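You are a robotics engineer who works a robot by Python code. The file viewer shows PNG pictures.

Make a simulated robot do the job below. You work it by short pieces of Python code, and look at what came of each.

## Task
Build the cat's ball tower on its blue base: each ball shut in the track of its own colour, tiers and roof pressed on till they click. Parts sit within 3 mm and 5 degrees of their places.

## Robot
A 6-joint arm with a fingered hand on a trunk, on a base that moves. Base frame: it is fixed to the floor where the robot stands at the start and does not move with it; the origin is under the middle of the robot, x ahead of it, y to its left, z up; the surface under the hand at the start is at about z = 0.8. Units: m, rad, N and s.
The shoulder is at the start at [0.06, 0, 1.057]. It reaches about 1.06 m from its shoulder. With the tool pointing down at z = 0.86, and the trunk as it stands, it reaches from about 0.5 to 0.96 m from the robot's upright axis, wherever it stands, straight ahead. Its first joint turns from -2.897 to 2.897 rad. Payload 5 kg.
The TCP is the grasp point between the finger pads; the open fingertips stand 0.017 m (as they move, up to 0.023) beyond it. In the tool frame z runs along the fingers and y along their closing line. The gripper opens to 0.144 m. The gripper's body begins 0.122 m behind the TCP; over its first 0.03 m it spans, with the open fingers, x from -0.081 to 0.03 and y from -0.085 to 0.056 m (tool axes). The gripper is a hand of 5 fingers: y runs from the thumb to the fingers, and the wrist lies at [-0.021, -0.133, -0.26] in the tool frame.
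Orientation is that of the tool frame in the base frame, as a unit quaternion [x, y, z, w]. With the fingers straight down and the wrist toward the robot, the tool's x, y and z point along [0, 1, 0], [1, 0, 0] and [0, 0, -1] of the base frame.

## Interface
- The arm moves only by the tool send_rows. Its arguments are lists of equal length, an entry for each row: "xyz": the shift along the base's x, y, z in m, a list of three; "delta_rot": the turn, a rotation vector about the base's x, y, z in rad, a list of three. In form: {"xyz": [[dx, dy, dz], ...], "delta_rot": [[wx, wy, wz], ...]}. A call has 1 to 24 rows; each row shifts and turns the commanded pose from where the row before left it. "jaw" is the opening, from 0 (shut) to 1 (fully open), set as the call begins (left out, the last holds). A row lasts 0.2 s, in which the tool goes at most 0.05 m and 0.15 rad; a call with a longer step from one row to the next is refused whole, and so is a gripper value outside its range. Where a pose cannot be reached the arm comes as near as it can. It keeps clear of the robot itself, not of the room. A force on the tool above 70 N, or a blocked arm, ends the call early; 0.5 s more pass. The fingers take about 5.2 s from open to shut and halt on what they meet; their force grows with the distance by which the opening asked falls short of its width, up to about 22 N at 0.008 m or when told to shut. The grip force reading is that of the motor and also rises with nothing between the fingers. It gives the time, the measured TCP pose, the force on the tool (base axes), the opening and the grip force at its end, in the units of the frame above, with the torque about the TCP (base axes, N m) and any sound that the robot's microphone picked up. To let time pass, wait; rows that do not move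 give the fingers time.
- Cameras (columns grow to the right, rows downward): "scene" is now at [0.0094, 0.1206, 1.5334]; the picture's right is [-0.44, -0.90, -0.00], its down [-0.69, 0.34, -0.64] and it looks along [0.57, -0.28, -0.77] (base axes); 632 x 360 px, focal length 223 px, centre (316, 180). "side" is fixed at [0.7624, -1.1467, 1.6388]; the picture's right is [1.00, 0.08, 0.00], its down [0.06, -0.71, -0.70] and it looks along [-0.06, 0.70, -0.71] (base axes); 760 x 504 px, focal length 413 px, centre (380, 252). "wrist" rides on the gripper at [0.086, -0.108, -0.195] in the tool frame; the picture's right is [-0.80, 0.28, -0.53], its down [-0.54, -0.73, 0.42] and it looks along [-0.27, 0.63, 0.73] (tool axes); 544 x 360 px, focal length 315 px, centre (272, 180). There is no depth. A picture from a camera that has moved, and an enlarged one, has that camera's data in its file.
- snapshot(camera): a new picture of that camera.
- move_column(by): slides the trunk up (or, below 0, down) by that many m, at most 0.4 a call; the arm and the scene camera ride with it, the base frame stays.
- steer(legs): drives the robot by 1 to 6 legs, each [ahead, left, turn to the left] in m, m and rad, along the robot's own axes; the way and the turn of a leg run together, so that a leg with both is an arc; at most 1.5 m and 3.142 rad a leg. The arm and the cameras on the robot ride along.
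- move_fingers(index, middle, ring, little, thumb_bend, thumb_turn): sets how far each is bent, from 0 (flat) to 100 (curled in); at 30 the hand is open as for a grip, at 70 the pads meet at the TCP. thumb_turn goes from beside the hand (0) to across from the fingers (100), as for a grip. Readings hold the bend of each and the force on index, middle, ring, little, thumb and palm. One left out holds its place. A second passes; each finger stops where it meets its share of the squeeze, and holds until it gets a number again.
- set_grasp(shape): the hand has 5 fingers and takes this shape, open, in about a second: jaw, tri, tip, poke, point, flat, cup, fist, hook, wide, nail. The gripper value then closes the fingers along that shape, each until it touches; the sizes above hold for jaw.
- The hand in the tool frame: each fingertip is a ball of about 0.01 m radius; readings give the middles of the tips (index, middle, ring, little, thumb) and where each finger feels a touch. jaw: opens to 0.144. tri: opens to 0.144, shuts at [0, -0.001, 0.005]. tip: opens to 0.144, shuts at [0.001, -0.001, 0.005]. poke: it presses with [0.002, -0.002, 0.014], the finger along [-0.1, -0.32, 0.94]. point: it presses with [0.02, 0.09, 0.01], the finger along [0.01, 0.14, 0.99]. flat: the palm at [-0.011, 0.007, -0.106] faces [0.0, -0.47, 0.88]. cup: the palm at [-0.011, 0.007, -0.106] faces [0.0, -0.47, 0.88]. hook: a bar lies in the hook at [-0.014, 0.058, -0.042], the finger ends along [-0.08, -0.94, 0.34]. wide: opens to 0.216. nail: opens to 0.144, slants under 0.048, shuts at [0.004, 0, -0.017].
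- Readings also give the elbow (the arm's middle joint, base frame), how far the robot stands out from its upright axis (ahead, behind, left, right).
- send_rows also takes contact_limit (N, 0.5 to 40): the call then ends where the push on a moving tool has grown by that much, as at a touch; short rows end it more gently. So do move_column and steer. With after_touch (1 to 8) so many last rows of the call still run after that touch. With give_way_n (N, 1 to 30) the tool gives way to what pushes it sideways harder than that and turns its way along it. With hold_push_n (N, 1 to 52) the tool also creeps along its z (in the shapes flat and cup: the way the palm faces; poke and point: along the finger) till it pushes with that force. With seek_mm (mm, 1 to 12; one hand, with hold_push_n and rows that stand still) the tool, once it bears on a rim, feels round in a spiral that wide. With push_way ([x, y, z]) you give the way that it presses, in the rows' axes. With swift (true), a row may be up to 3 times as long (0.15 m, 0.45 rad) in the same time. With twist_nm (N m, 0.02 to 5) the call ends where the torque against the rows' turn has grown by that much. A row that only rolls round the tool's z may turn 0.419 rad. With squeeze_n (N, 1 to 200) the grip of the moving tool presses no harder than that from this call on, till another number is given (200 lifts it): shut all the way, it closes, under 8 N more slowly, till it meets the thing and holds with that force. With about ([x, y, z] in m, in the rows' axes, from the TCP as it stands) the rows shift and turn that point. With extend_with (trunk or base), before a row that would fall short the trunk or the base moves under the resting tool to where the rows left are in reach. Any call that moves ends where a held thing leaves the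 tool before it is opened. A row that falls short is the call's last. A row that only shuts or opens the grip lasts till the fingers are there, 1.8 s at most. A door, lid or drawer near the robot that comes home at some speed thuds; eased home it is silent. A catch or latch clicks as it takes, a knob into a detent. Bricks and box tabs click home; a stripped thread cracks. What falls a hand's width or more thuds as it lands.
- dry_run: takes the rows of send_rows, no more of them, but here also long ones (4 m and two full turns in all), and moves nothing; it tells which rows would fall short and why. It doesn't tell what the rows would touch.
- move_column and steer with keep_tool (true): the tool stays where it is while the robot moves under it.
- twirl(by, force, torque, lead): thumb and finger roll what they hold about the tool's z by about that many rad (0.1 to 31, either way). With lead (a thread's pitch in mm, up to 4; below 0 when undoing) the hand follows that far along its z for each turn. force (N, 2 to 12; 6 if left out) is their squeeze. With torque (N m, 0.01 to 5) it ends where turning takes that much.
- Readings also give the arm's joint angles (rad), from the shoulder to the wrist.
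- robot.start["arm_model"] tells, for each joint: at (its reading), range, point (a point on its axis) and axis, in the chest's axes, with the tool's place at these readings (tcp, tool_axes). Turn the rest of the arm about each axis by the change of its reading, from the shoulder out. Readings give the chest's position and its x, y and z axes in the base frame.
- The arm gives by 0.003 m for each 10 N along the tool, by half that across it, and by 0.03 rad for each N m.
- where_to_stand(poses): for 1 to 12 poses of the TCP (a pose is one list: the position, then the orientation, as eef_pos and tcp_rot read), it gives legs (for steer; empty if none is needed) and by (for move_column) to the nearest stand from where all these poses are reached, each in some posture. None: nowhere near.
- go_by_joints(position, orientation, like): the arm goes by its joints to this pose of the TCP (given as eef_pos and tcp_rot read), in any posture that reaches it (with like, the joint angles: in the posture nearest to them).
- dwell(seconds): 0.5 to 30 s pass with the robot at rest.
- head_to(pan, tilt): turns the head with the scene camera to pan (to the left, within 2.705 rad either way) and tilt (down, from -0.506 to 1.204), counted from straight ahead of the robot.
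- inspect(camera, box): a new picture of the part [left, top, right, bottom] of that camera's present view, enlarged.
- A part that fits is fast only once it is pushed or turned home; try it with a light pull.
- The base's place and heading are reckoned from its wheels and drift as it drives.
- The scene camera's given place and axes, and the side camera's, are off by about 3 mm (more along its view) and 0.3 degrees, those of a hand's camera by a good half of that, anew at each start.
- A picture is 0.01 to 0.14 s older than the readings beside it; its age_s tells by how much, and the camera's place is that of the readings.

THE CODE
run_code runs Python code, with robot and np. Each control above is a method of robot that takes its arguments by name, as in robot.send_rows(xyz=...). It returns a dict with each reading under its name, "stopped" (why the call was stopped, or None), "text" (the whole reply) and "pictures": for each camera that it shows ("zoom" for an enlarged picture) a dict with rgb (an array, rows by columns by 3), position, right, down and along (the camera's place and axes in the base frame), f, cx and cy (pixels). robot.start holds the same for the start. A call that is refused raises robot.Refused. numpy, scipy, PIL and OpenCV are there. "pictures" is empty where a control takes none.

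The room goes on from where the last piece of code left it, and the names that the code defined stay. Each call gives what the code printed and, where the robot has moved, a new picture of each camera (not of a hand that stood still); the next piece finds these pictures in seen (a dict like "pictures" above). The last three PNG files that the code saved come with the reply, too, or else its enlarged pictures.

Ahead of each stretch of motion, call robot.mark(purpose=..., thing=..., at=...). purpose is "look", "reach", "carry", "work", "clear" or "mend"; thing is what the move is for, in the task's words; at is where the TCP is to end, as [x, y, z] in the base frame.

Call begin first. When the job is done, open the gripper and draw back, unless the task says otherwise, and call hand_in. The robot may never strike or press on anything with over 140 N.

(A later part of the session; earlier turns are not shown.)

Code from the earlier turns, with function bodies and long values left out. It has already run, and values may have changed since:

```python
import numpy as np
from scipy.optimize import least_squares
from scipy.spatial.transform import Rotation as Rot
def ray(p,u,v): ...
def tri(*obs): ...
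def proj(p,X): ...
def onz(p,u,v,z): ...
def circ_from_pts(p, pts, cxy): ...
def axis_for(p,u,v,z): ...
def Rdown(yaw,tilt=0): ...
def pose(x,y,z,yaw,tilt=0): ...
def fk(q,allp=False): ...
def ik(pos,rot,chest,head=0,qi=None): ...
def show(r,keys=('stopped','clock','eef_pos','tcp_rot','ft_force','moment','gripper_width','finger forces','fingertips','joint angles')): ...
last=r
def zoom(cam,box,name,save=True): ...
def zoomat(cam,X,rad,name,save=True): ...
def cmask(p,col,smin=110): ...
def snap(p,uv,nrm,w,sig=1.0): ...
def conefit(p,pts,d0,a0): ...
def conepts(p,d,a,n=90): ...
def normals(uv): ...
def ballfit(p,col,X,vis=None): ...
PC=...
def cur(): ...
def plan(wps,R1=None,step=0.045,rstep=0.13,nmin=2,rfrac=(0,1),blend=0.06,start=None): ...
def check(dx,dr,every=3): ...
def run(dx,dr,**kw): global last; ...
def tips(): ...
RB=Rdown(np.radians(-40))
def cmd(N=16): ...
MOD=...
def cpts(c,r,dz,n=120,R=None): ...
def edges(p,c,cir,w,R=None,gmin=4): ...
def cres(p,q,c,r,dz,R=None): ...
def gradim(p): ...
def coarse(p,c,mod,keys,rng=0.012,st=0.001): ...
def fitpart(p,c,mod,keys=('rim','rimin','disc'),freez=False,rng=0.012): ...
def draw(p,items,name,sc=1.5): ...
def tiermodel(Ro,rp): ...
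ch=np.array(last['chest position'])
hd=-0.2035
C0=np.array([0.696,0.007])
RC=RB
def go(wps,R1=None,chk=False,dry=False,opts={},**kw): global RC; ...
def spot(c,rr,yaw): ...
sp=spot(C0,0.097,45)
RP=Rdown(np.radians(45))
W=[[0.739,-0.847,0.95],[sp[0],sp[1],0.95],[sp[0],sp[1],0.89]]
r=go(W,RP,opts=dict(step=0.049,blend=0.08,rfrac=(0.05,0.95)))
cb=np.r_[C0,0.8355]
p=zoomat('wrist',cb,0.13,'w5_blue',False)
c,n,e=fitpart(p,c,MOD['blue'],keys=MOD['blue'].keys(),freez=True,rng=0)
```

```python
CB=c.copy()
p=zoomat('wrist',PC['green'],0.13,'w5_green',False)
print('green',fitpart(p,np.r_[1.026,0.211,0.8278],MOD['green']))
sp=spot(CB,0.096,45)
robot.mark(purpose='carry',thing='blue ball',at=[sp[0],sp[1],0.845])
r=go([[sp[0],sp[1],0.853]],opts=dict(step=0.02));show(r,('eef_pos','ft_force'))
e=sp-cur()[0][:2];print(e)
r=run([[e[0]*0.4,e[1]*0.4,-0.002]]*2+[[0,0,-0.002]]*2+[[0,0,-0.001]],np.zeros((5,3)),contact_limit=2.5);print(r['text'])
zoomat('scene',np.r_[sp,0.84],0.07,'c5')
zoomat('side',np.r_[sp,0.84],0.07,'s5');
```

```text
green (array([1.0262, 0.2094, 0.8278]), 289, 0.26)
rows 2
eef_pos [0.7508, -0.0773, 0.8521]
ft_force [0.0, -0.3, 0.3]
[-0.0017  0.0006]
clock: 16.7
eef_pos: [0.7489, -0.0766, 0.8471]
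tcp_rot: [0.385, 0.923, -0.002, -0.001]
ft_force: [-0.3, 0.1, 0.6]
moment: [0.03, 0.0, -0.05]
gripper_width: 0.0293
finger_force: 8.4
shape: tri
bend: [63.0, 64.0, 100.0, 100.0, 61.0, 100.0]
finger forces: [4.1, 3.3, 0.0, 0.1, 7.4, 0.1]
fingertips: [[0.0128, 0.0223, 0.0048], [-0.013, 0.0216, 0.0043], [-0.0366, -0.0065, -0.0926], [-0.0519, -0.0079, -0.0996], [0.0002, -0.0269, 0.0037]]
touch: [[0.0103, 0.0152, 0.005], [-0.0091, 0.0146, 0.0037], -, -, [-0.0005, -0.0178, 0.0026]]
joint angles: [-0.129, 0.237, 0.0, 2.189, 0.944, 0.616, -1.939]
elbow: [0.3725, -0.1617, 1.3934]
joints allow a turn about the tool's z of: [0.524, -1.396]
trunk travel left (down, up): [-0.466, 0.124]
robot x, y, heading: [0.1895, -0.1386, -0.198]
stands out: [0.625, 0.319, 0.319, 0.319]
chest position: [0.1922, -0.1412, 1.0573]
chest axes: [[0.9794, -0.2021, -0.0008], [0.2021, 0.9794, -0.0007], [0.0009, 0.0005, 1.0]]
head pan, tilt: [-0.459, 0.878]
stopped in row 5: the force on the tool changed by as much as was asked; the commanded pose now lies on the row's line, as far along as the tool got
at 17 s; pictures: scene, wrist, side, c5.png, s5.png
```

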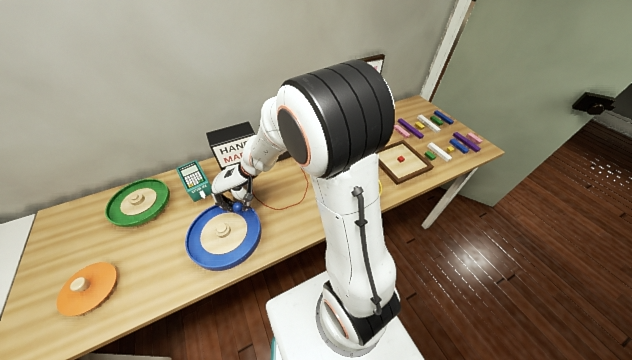

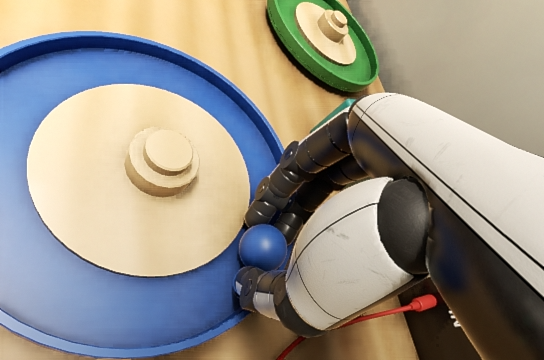

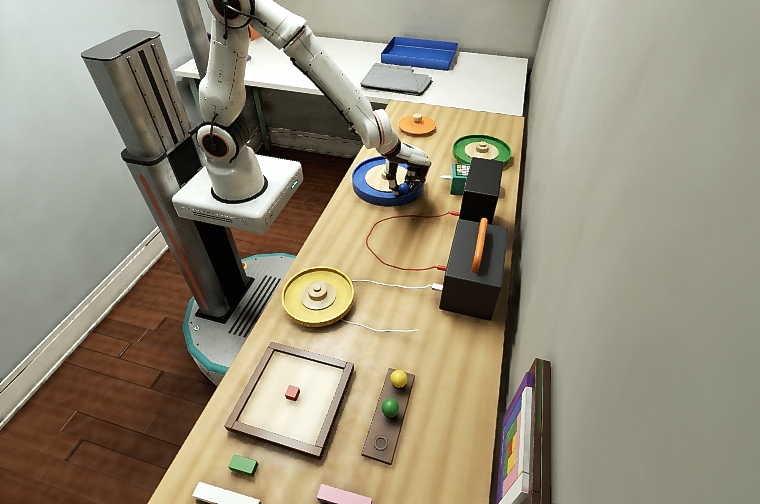

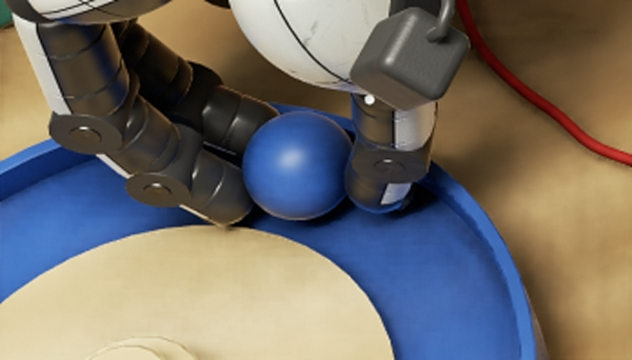

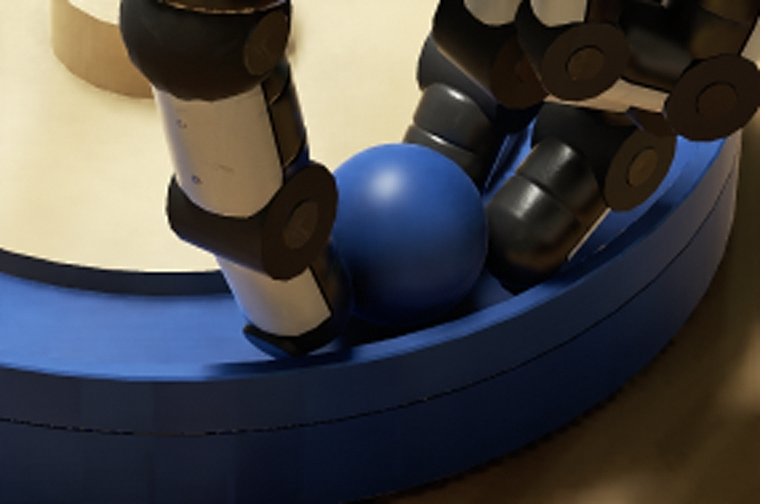

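```python
robot.mark(purpose='clear',thing='blue ball',at=[sp[0],sp[1],0.875])
r=run([[0,0,0],[0,0,0],[0,0,0.002],[0,0,0.008],[0,0,0.018]],np.zeros((5,3)),jaw=0.29);show(r,('stopped','eef_pos','ft_force','gripper_width','finger forces'))
CG=np.array([1.0262,0.2094,0.8278]);RG_=Rdown(np.radians(35))
robot.mark(purpose='reach',thing='green tier',at=[CG[0],CG[1],0.841])
r=go([[sp[0],sp[1],0.95],[CG[0],CG[1],0.95],[CG[0],CG[1],0.89]],RG_,chk=True,jaw=0.5,opts=dict(step=0.049,blend=0.08));show(r)
p=zoomat('wrist',CG,0.125,'w6_green',False)
c,n,e=fitpart(p,CG,MOD['green']);print(c,n,e)
c2,n,e=fitpart(p,c,MOD['green'],keys=MOD['green'].keys(),freez=True,rng=0);print(c2,n,e)
draw(p,[(c2,MOD['green'])],'o1',2)
```

```text
stopped None
eef_pos [0.7489, -0.0759, 0.8744]
ft_force [-0.6, -0.9, -0.1]
gripper_width 0.0437
finger forces [0.0, 0.0, 0.0, 0.0, 0.1, 0.0]
0 [ 0.7491 -0.076   0.8868] [-0.13  0.16  2.17  0.79  0.67 -1.79] 0.0
3 [ 0.8037 -0.0213  0.9495] [-0.26  0.18  1.96  0.55  0.7  -1.38] 0.0
6 [0.9006 0.0788 0.9496] [-0.43  0.46  1.58  0.33  0.67 -0.98] 0.0
9 [0.9975 0.1788 0.947 ] [-0.55  0.82  0.99  0.04  0.84 -0.65] 0.0
12 [1.0274 0.2097 0.8896] [-0.58  1.03  0.78 -0.01  0.84 -0.56] 0.0
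rows 13
stopped None
clock 22.0
eef_pos [1.0272, 0.2103, 0.8874]
tcp_rot [0.463, 0.886, -0.004, -0.001]
ft_force [-0.3, 0.3, 0.4]
moment [-0.01, 0.01, 0.0]
gripper_width 0.072
finger forces [0.0, 0.0, 0.1, 0.1, 0.1, 0.0]
fingertips [[0.0132, 0.0461, 0.0051], [-0.0115, 0.0459, 0.0046], [-0.0349, -0.0106, -0.0788], [-0.0515, -0.0117, -0.0879], [0.0001, -0.0478, 0.0041]]
joint angles [-0.583, 1.028, 0.0, 0.775, -0.016, 0.841, -0.56]
[1.0262 0.2095 0.8278] 161 0.5
[1.0256 0.2089 0.8297] 376 0.25
at 22 s; pictures: scene, wrist, side, o1.png
```

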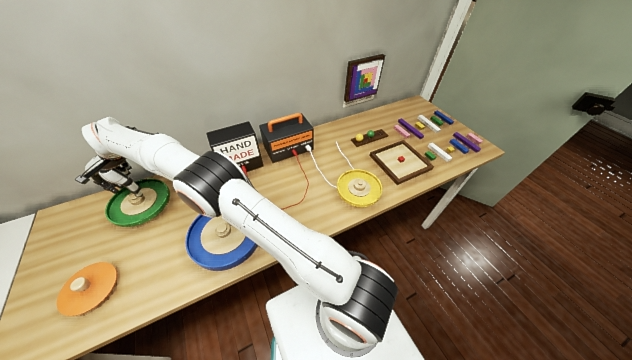

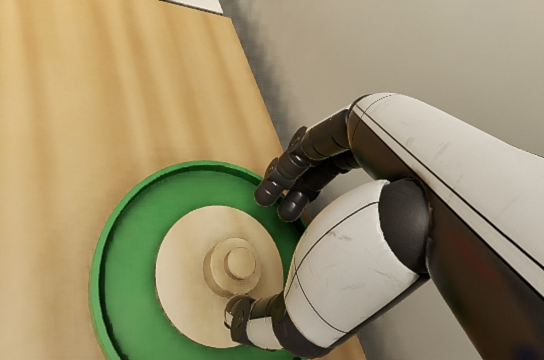

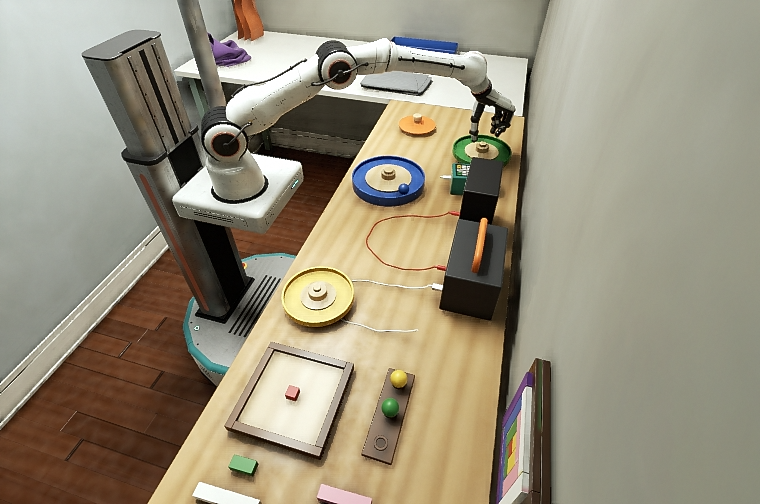

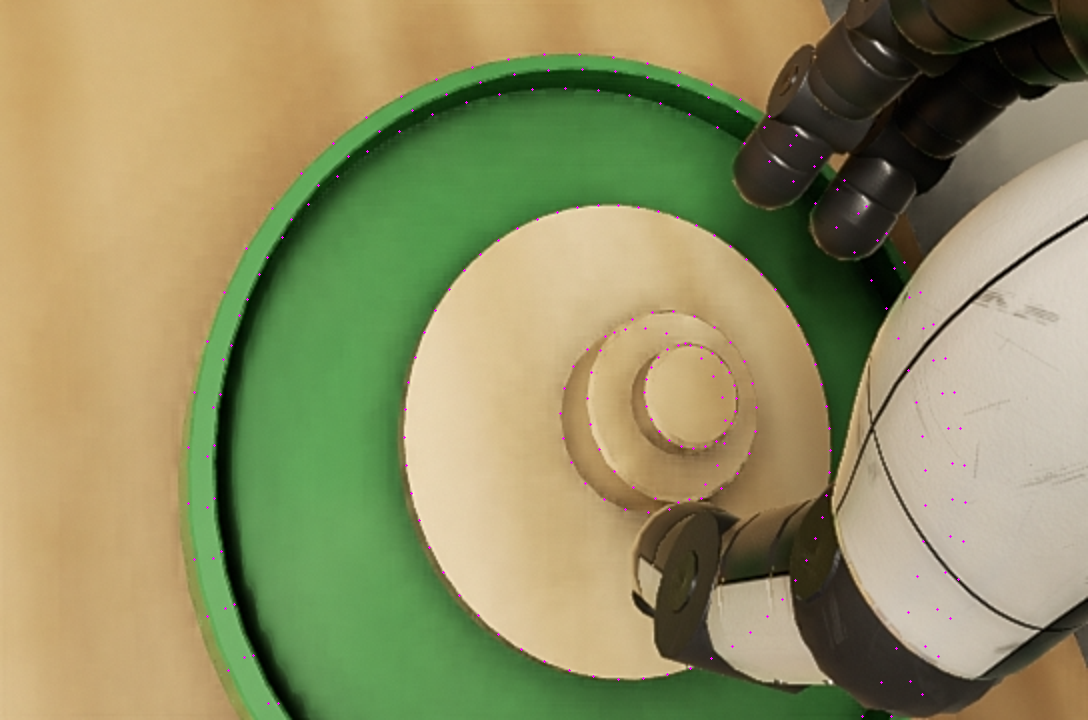

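```python
CG=np.array([1.0258,0.2090,0.829])
pc,_=cmd();err=cur()[0]-pc;print('track err',err)
robot.mark(purpose='reach',thing='green tier',at=[CG[0],CG[1],0.8415])
T=np.array([CG[0],CG[1],0.8435])-err*[0.7,0.7,1]
r=go([T],opts=dict(step=0.018));show(r)
p=zoomat('wrist',CG,0.125,'w7_green',False)
c2,n,e=fitpart(p,CG,MOD['green'],keys=MOD['green'].keys(),freez=True,rng=0.004);print(c2,n,e)
P,R=cur();print('in tool',R.inv().apply(c2-P))
draw(p,[(c2,MOD['green'])],'o1',2)
zoomat('side',CG+[0,0,0.01],0.07,'s7');
```

```text
track err [ 0.0009  0.001  -0.0024]
rows 4
stopped None
clock 23.9
eef_pos [1.0256, 0.2088, 0.8465]
tcp_rot [0.463, 0.887, -0.004, 0.001]
ft_force [0.2, -0.5, -0.6]
moment [0.0, -0.01, -0.04]
gripper_width 0.072
finger forces [0.1, 0.0, 0.1, 0.0, 0.0, 0.0]
fingertips [[0.0132, 0.0461, 0.0051], [-0.0115, 0.0459, 0.0046], [-0.0349, -0.0106, -0.0788], [-0.0515, -0.0117, -0.0879], [0.0001, -0.0478, 0.0041]]
joint angles [-0.581, 1.047, 0.0, 0.84, 0.035, 0.742, -0.564]
[1.026  0.2101 0.8282] 348 0.25
in tool [0.0009 0.0012 0.0183]
at 24 s; pictures: scene, wrist, side, o1.png, s7.png
```

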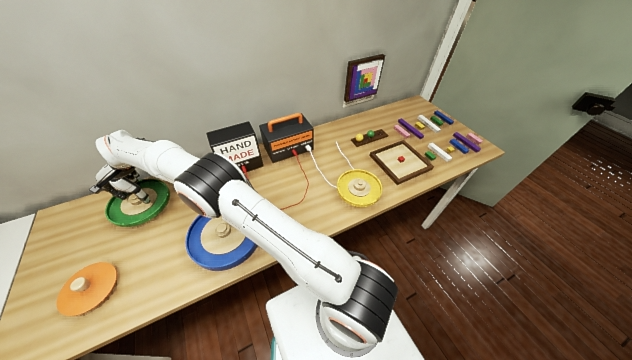

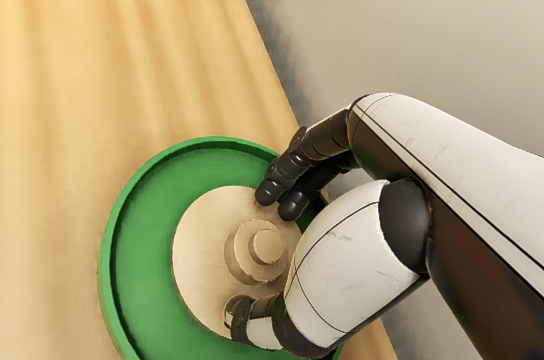

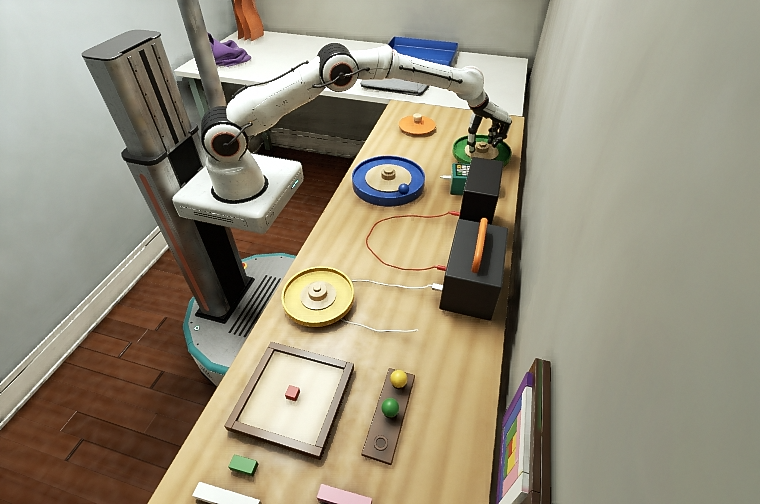

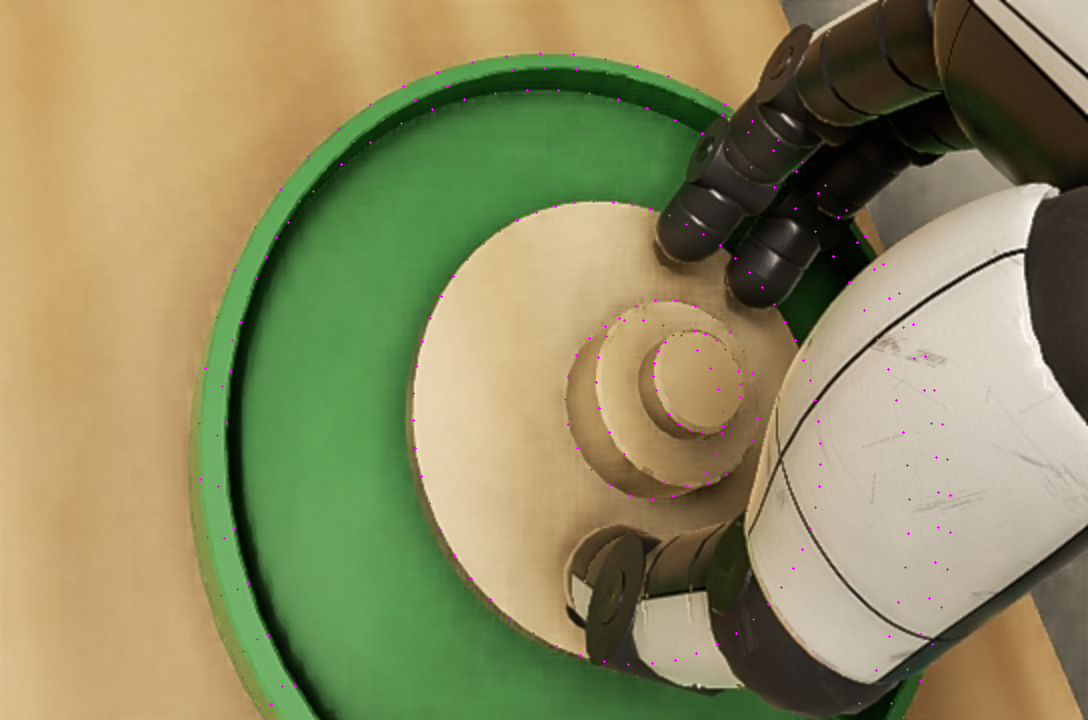

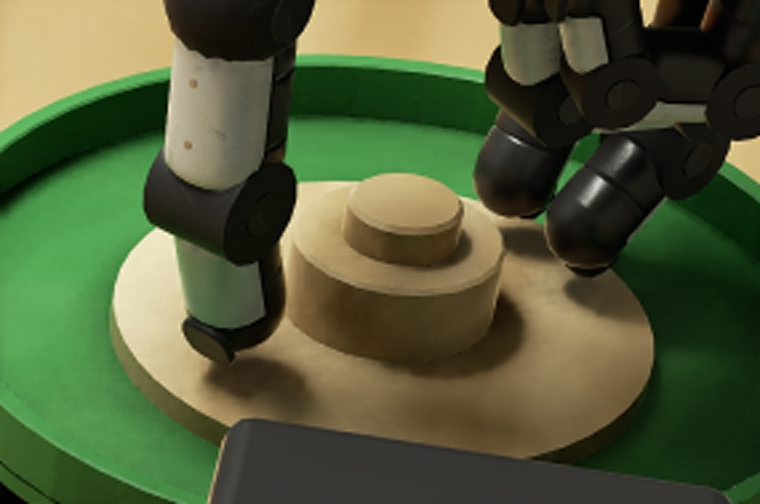

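```python
r=run([[0.0002,0.0006,-0.0035],[0.0001,0.0003,-0.002]],np.zeros((2,3)),jaw=0.42);show(r,('stopped','eef_pos','ft_force','finger forces'))
r=run([[0,0,0]],np.zeros((1,3)),jaw=0,squeeze_n=200);print(r['text'])
def fit5(p,c,mod,R0=None,keys=None):
    keys=list(mod.keys()) if keys is None else keys;c=np.array(c,float);w2=np.zeros(2) if R0 is None else R0.as_rotvec()[:2]
    for w in (6,4,3,2.5):
        R=Rot.from_rotvec(np.r_[w2,0]);E={k:edges(p,c,mod[k],w,R) for k in keys}
        def f(x):
            R=Rot.from_rotvec(np.r_[w2+x[3:]*10,0])
            return np.concatenate([cres(p,E[k],c+x[:3],*mod[k][:2],R) for k in keys])
        s=least_squares(f,np.zeros(5),loss='cauchy',f_scale=0.5,x_scale=1e-3)
        c=c+s.x[:3];w2=w2+s.x[3:]*10
    return c,Rot.from_rotvec(np.r_[w2,0]),int((np.abs(s.fun)<1).sum())
p=zoomat('wrist',CG,0.125,'w8_green',False)
c2,n,e=fitpart(p,c2,MOD['green'],keys=MOD['green'].keys(),freez=True,rng=0.004)
c2,Rt,n=fit5(p,c2,MOD['green']);print(c2,np.degrees(Rt.as_rotvec()),n)
P,R=cur();print('in tool',R.inv().apply(c2-P),R.inv().apply(Rt.apply([0,0,-1])))
draw(p,[(c2,MOD['green'],Rt)],'o1',2)
zoomat('side',CG+[0,0,0.01],0.07,'s7');
```

```text
stopped None
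eef_pos [1.0247, 0.2089, 0.8424]
ft_force [-0.6, 0.1, 2.3]
finger forces [0.0, 1.0, 0.0, 0.0, 1.6, 0.0]
clock: 26.7
eef_pos: [1.0246, 0.2103, 0.8434]
tcp_rot: [0.462, 0.887, -0.001, 0.001]
ft_force: [0.2, 0.3, 4.3]
mean force: [0.61, 0.68, 4.01]
moment: [0.09, -0.07, 0.02]
gripper_width: 0.0399
finger_force: 22.3
shape: tri
bend: [61.0, 60.0, 99.0, 100.0, 57.0, 100.0]
finger forces: [13.2, 9.6, 0.0, 0.1, 20.3, 0.1]
fingertips: [[0.0117, 0.0264, 0.0052], [-0.0131, 0.0281, 0.0054], [-0.0348, -0.0088, -0.0874], [-0.0508, -0.0108, -0.0951], [0.0002, -0.0334, 0.0034]]
touch: [[0.0075, 0.0234, 0.0107], [-0.01, 0.0207, 0.0056], -, -, [-0.0018, -0.0253, 0.0042]]
joint angles: [-0.583, 1.049, 0.0, 0.848, 0.049, 0.723, -0.565]
elbow: [0.5501, -0.0307, 1.1982]
joints allow a turn about the tool's z of: [1.047, -0.349]
trunk travel left (down, up): [-0.466, 0.124]
robot x, y, heading: [0.1895, -0.1386, -0.198]
stands out: [0.832, 0.319, 0.579, 0.319]
chest position: [0.1927, -0.1407, 1.0571]
chest axes: [[0.9794, -0.2021, -0.0014], [0.2021, 0.9794, -0.0016], [0.0017, 0.0013, 1.0]]
head pan, tilt: [-0.459, 0.878]
[1.0254 0.2072 0.8294] [-0.1847  0.0352  0.    ] 330
in tool [-0.003  -0.0011  0.014 ] [ 0.0004 -0.0015  1.    ]
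at 27 s; pictures: scene, wrist, side, o1.png, s7.png
```

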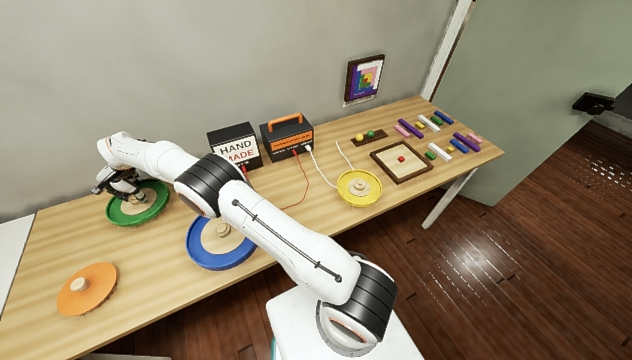

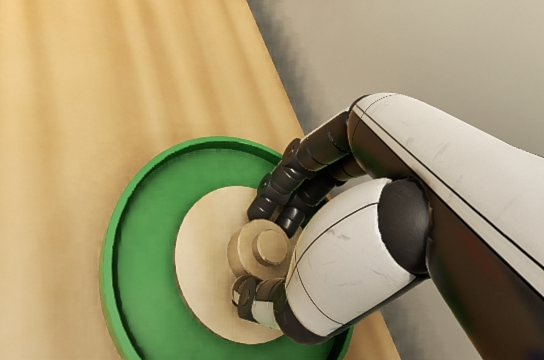

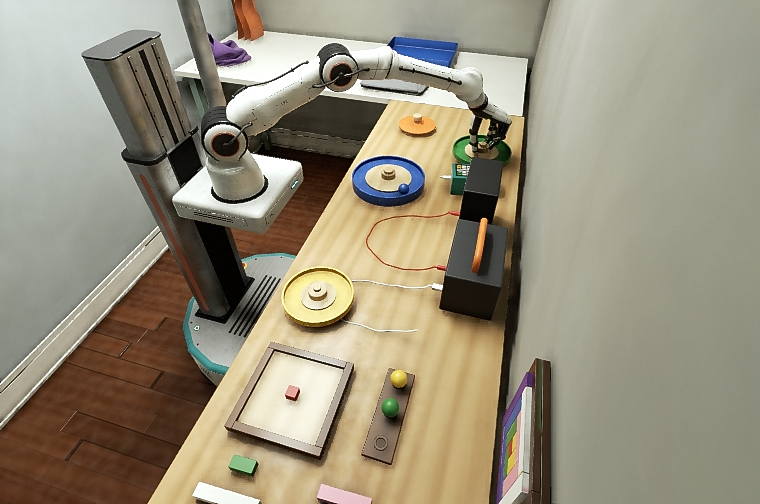

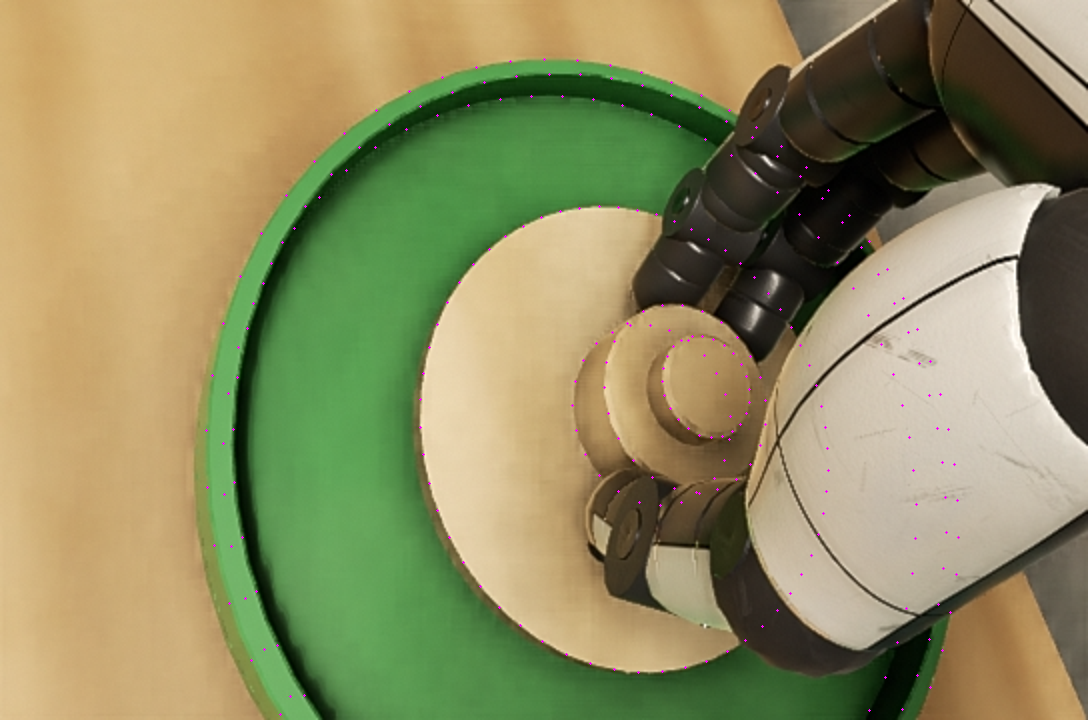

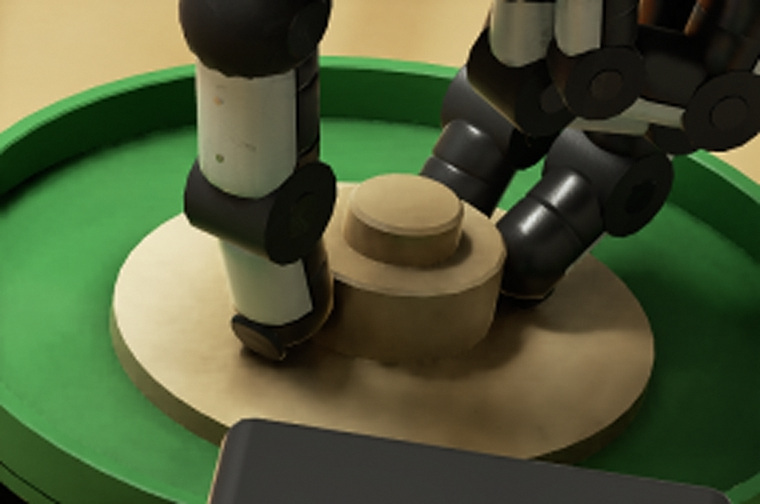

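```python
robot.mark(purpose='carry',thing='green tier',at=[CB[0],CB[1],0.893])
r=run([[0,0,0.004],[0,0,0.008],[0,0,0.012],[0,0,0.012]],np.zeros((4,3)));show(r);print(r.get('touch'))
def held(part,off,name,rng=0.005):
    P,R=cur();g=P+R.apply(off)
    p=zoom('wrist',[0,60,440,360],name,False)
    c2,n,e=fitpart(p,g,MOD[part],keys=MOD[part].keys(),freez=True,rng=rng)
    c2,Rt,n=fit5(p,c2,MOD[part]);print(part,c2,'tilt',np.degrees(Rt.as_rotvec()),n)
    o=R.inv().apply(c2-P);print('in tool',o,R.inv().apply(Rt.apply([0,0,-1])))
    return p,c2,Rt,o
p,c2,Rt,off=held('green',[-0.003,-0.001,0.014],'w9')
draw(p,[(c2,MOD['green'],Rt)],'o1',2)
```

```text
stopped None
clock 28.0
eef_pos [1.027, 0.2087, 0.8758]
tcp_rot [0.463, 0.887, -0.004, 0.0]
ft_force [0.6, 0.5, -2.5]
moment [0.03, 0.06, 0.03]
gripper_width 0.0369
finger forces [2.9, 13.8, 0.0, 0.1, 14.9, 0.0]
fingertips [[0.0109, 0.019, 0.0024], [-0.0129, 0.0301, 0.0064], [-0.0353, -0.0064, -0.0927], [-0.0509, -0.0083, -0.0992], [0.0009, -0.0283, 0.0024]]
joint angles [-0.583, 1.026, 0.0, 0.805, 0.002, 0.805, -0.56]
[[0.0044, 0.0151, 0.0043], [-0.0121, 0.0233, 0.006], None, None, [-0.0025, -0.0216, 0.0038]]
green [1.032  0.1998 0.8597] tilt [ 3.7955 -0.6279  0.    ] 185
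in tool [-0.0101 -0.0009  0.0162] [0.0517 0.0539 0.9972]
at 28 s; pictures: scene, wrist, side, o1.png
```

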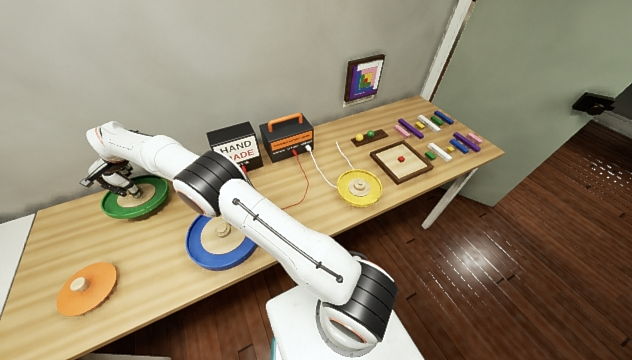

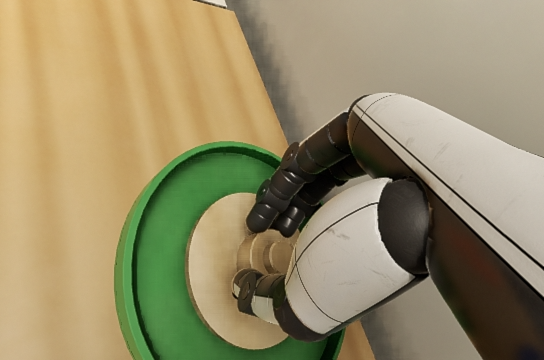

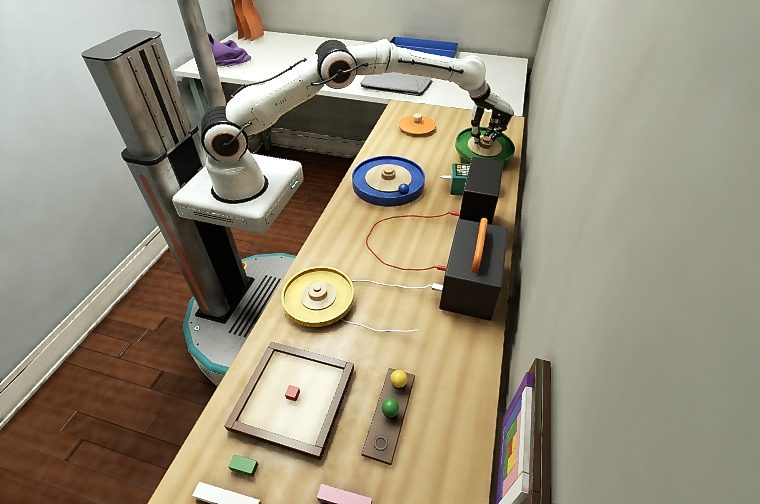

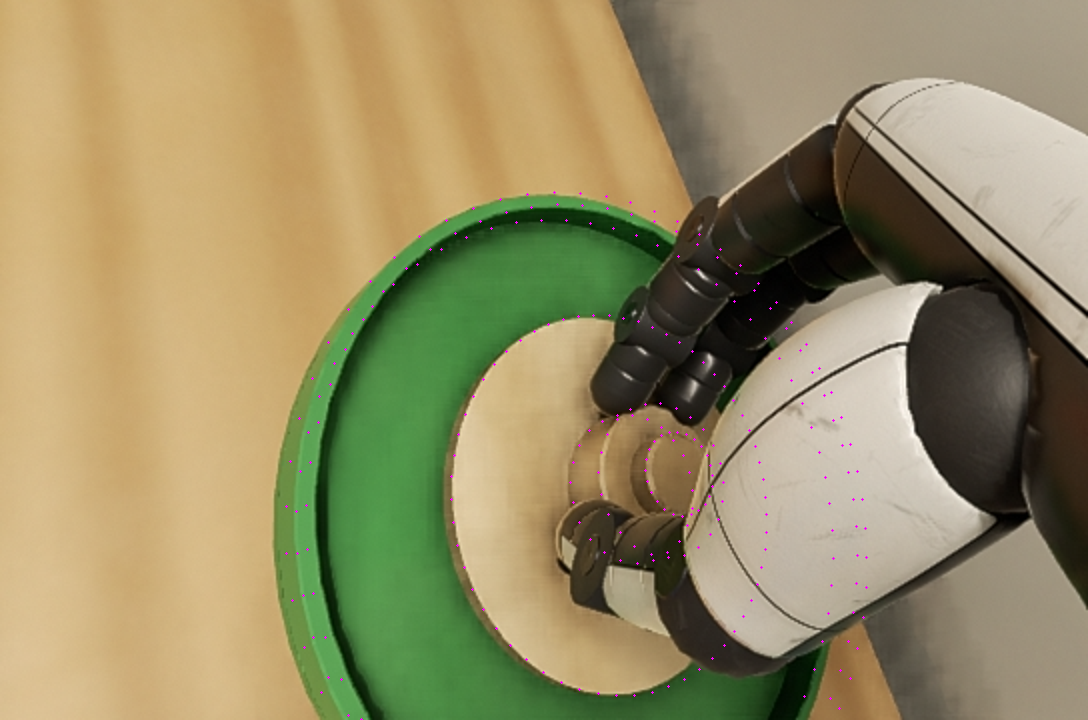

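```python
ps=zoomat('side',c2+[0,0,0.01],0.07,'s9')
pcn=zoomat('scene',c2,0.13,'c9')
best=None
for wx,wy in ((4,0),(6,2),(6,4),(8,4),(4,4),(8,6),(10,6)):
  for dd in ([0,0,0],[0.002,-0.002,0]):
    cc,RR,n=fit5(p,c2+dd,MOD['green'],Rot.from_rotvec(np.radians([wx,wy,0])))
    cc,RR,n=fit5(p,cc,MOD['green'],RR)
    if best is None or n>best[2]: best=(cc,RR,n)
c2,Rt,n=best;P,R=cur();print(c2,np.degrees(Rt.as_rotvec()),n,R.inv().apply(c2-P),R.inv().apply(Rt.apply([0,0,-1])))
draw(p,[(c2,MOD['green'],Rt)],'o1',2)
print(robot.snapshot(camera='wrist')['text'])
```

```text
[1.0324 0.2003 0.8549] [6.1505 4.7353 0.    ] 304 [-0.0099 -0.0002  0.021 ] [0.1386 0.0006 0.9904]
taken
at 28 s; pictures: s9.png, c9.png, o1.png
```

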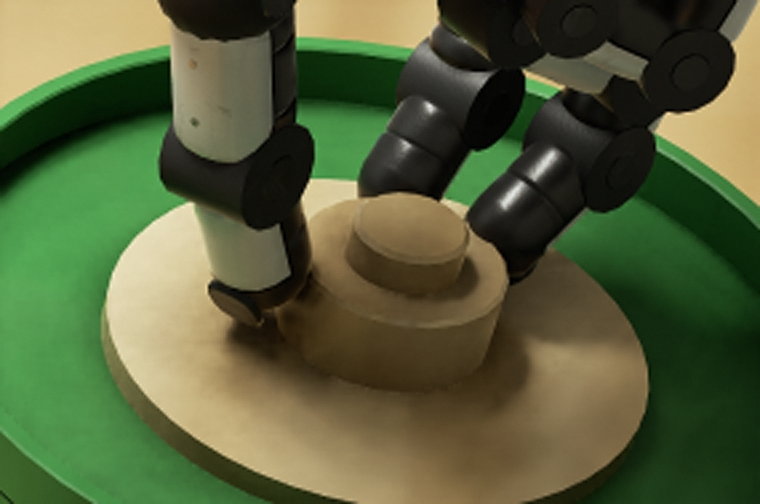

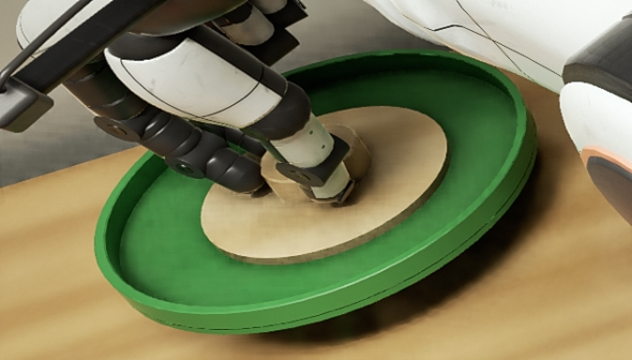

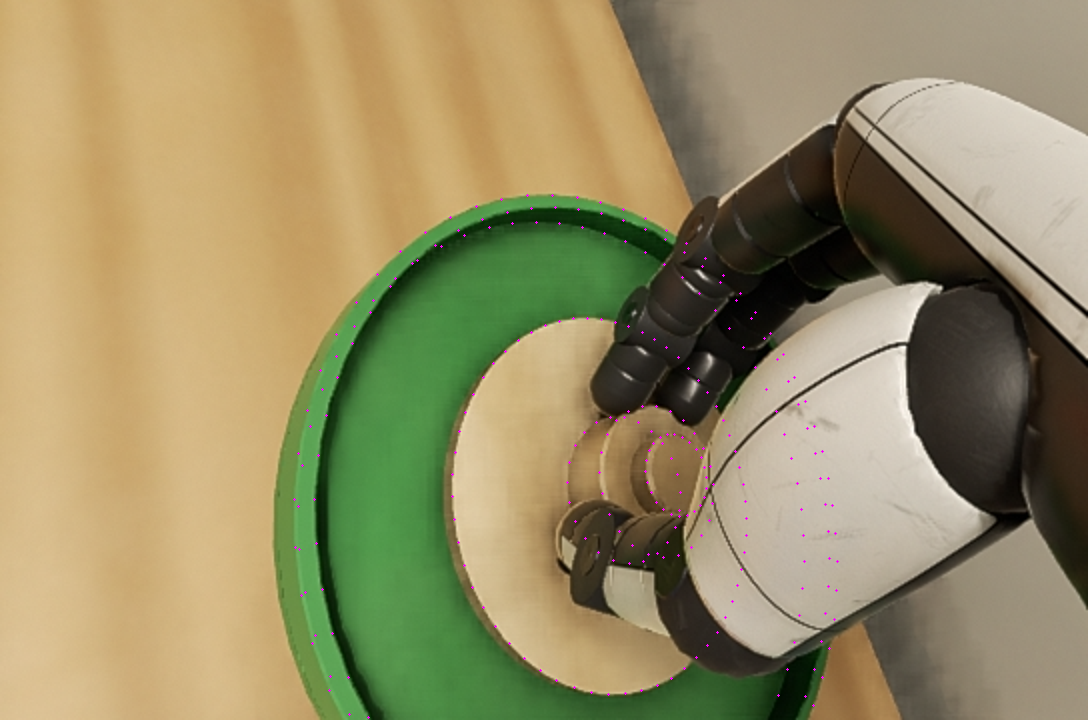

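```python
robot.mark(purpose='mend',thing='green tier',at=[1.027,0.209,0.85])
r=run([[0,0,-0.007],[0,0,-0.009],[0,0,-0.006],[0,0,-0.003]],np.zeros((4,3)));show(r);print(r.get('touch'),r['finger_force'],r['bend'])
def heldm(part,g,name,tilts=((0,0),)):
    p=zoom('wrist',[0,60,440,360],name,False);best=None
    for dz in (-0.004,0,0.004):
        c1,_,_=fitpart(p,np.array(g)+[0,0,dz],MOD[part],keys=[k for k in ('rim','rimin','disc') if k in MOD[part]],rng=0.008)
        for t in tilts:
            cc,RR,n=fit5(p,c1,MOD[part],Rot.from_rotvec(np.radians([*t,0])));cc,RR,n=fit5(p,cc,MOD[part],RR)
            if best is None or n>best[2]: best=(cc,RR,n)
    c2,Rt,n=best;P,R=cur();o=R.inv().apply(c2-P)
    print(part,c2,'tilt',np.degrees(Rt.as_rotvec()),n,'in tool',o,R.inv().apply(Rt.apply([0,0,-1])))
    draw(p,[(c2,MOD[part],Rt)],'o1',2)
    return p,c2,Rt,o
p,c2,Rt,off=heldm('green',[1.032,0.2,0.83],'w10',((0,0),(3,2),(6,4)))
zoomat('side',c2+[0,0,0.01],0.07,'s9');
```

```text
stopped None
clock 29.2
eef_pos [1.0244, 0.2111, 0.8516]
tcp_rot [0.463, 0.887, -0.004, 0.0]
ft_force [0.2, 0.6, -2.5]
moment [0.0, 0.02, -0.01]
gripper_width 0.0345
finger forces [3.2, 17.6, 0.0, 0.0, 18.3, 0.1]
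fingertips [[0.0112, 0.0175, 0.0037], [-0.0121, 0.0297, 0.0071], [-0.0353, -0.0064, -0.0927], [-0.0509, -0.0083, -0.0992], [-0.0001, -0.0299, 0.003]]
joint angles [-0.583, 1.045, 0.0, 0.831, 0.028, 0.754, -0.562]
[[0.0047, 0.0132, 0.0046], [-0.0119, 0.023, 0.0061], None, None, [-0.0041, -0.0223, 0.0045]] 21.9 [67.0, 58.0, 100.0, 100.0, 59.0, 100.0]
green [1.0323 0.1998 0.831 ] tilt [4.6676 5.4814 0.    ] 287 in tool [-0.0137  0.0002  0.0206] [ 0.1249 -0.0248  0.9919]
at 29 s; pictures: scene, wrist, side, o1.png, s9.png
```

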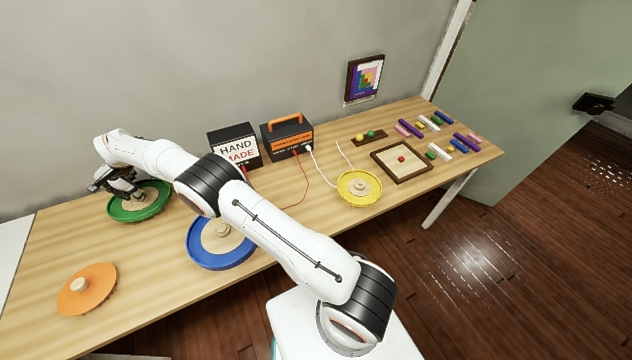

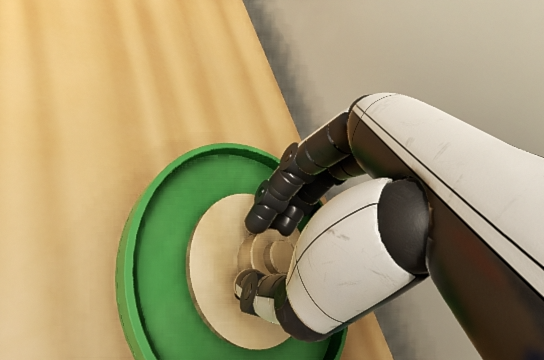

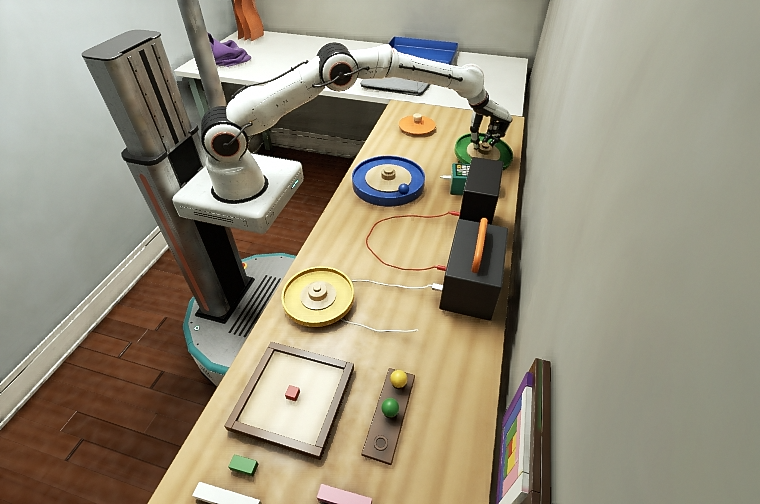

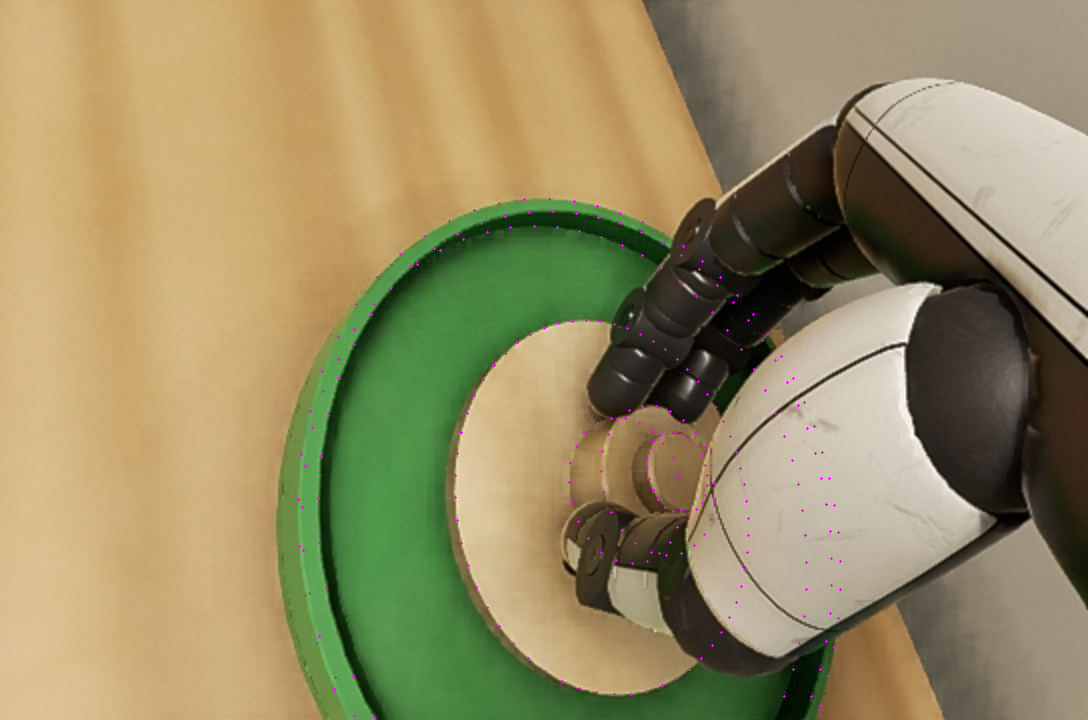

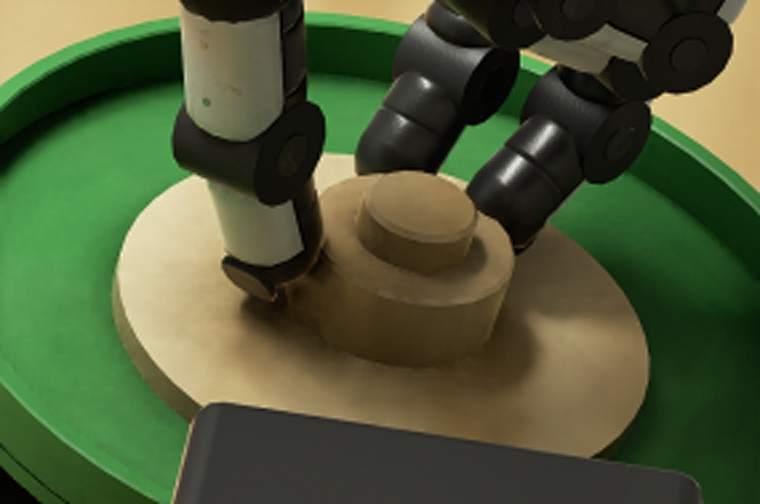

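```python
r=run([[0,0,-0.0015],[0,0,-0.001]],np.zeros((2,3)));show(r,('eef_pos','ft_force'))
r=run([[0,0,0]],np.zeros((1,3)),jaw=0.43);show(r)
p,c2,Rt,off=heldm('green',[1.032,0.2,0.829],'w11')
zoomat('side',c2+[0,0,0.01],0.07,'s9');
```

```text
eef_pos [1.0264, 0.2102, 0.8513]
ft_force [-1.4, 2.0, 2.7]
stopped None
clock 32.6
eef_pos [1.0259, 0.2103, 0.8521]
tcp_rot [0.463, 0.887, -0.004, 0.0]
ft_force [0.8, -1.1, 0.9]
moment [-0.01, -0.03, 0.0]
gripper_width 0.0627
finger forces [0.0, 0.0, 0.0, 0.1, 0.1, 0.0]
fingertips [[0.0121, 0.0414, 0.0049], [-0.0118, 0.0409, 0.0058], [-0.0339, -0.0114, -0.0796], [-0.0515, -0.012, -0.0894], [-0.0002, -0.0433, 0.0033]]
joint angles [-0.583, 1.047, 0.0, 0.827, 0.028, 0.754, -0.562]
green [1.0325 0.1996 0.8277] tilt [-0.0368 -0.0248  0.    ] 329 in tool [-0.0125 -0.0005  0.0244] [0.0029 0.0071 1.    ]
at 33 s; pictures: scene, wrist, side, o1.png, s9.png
```

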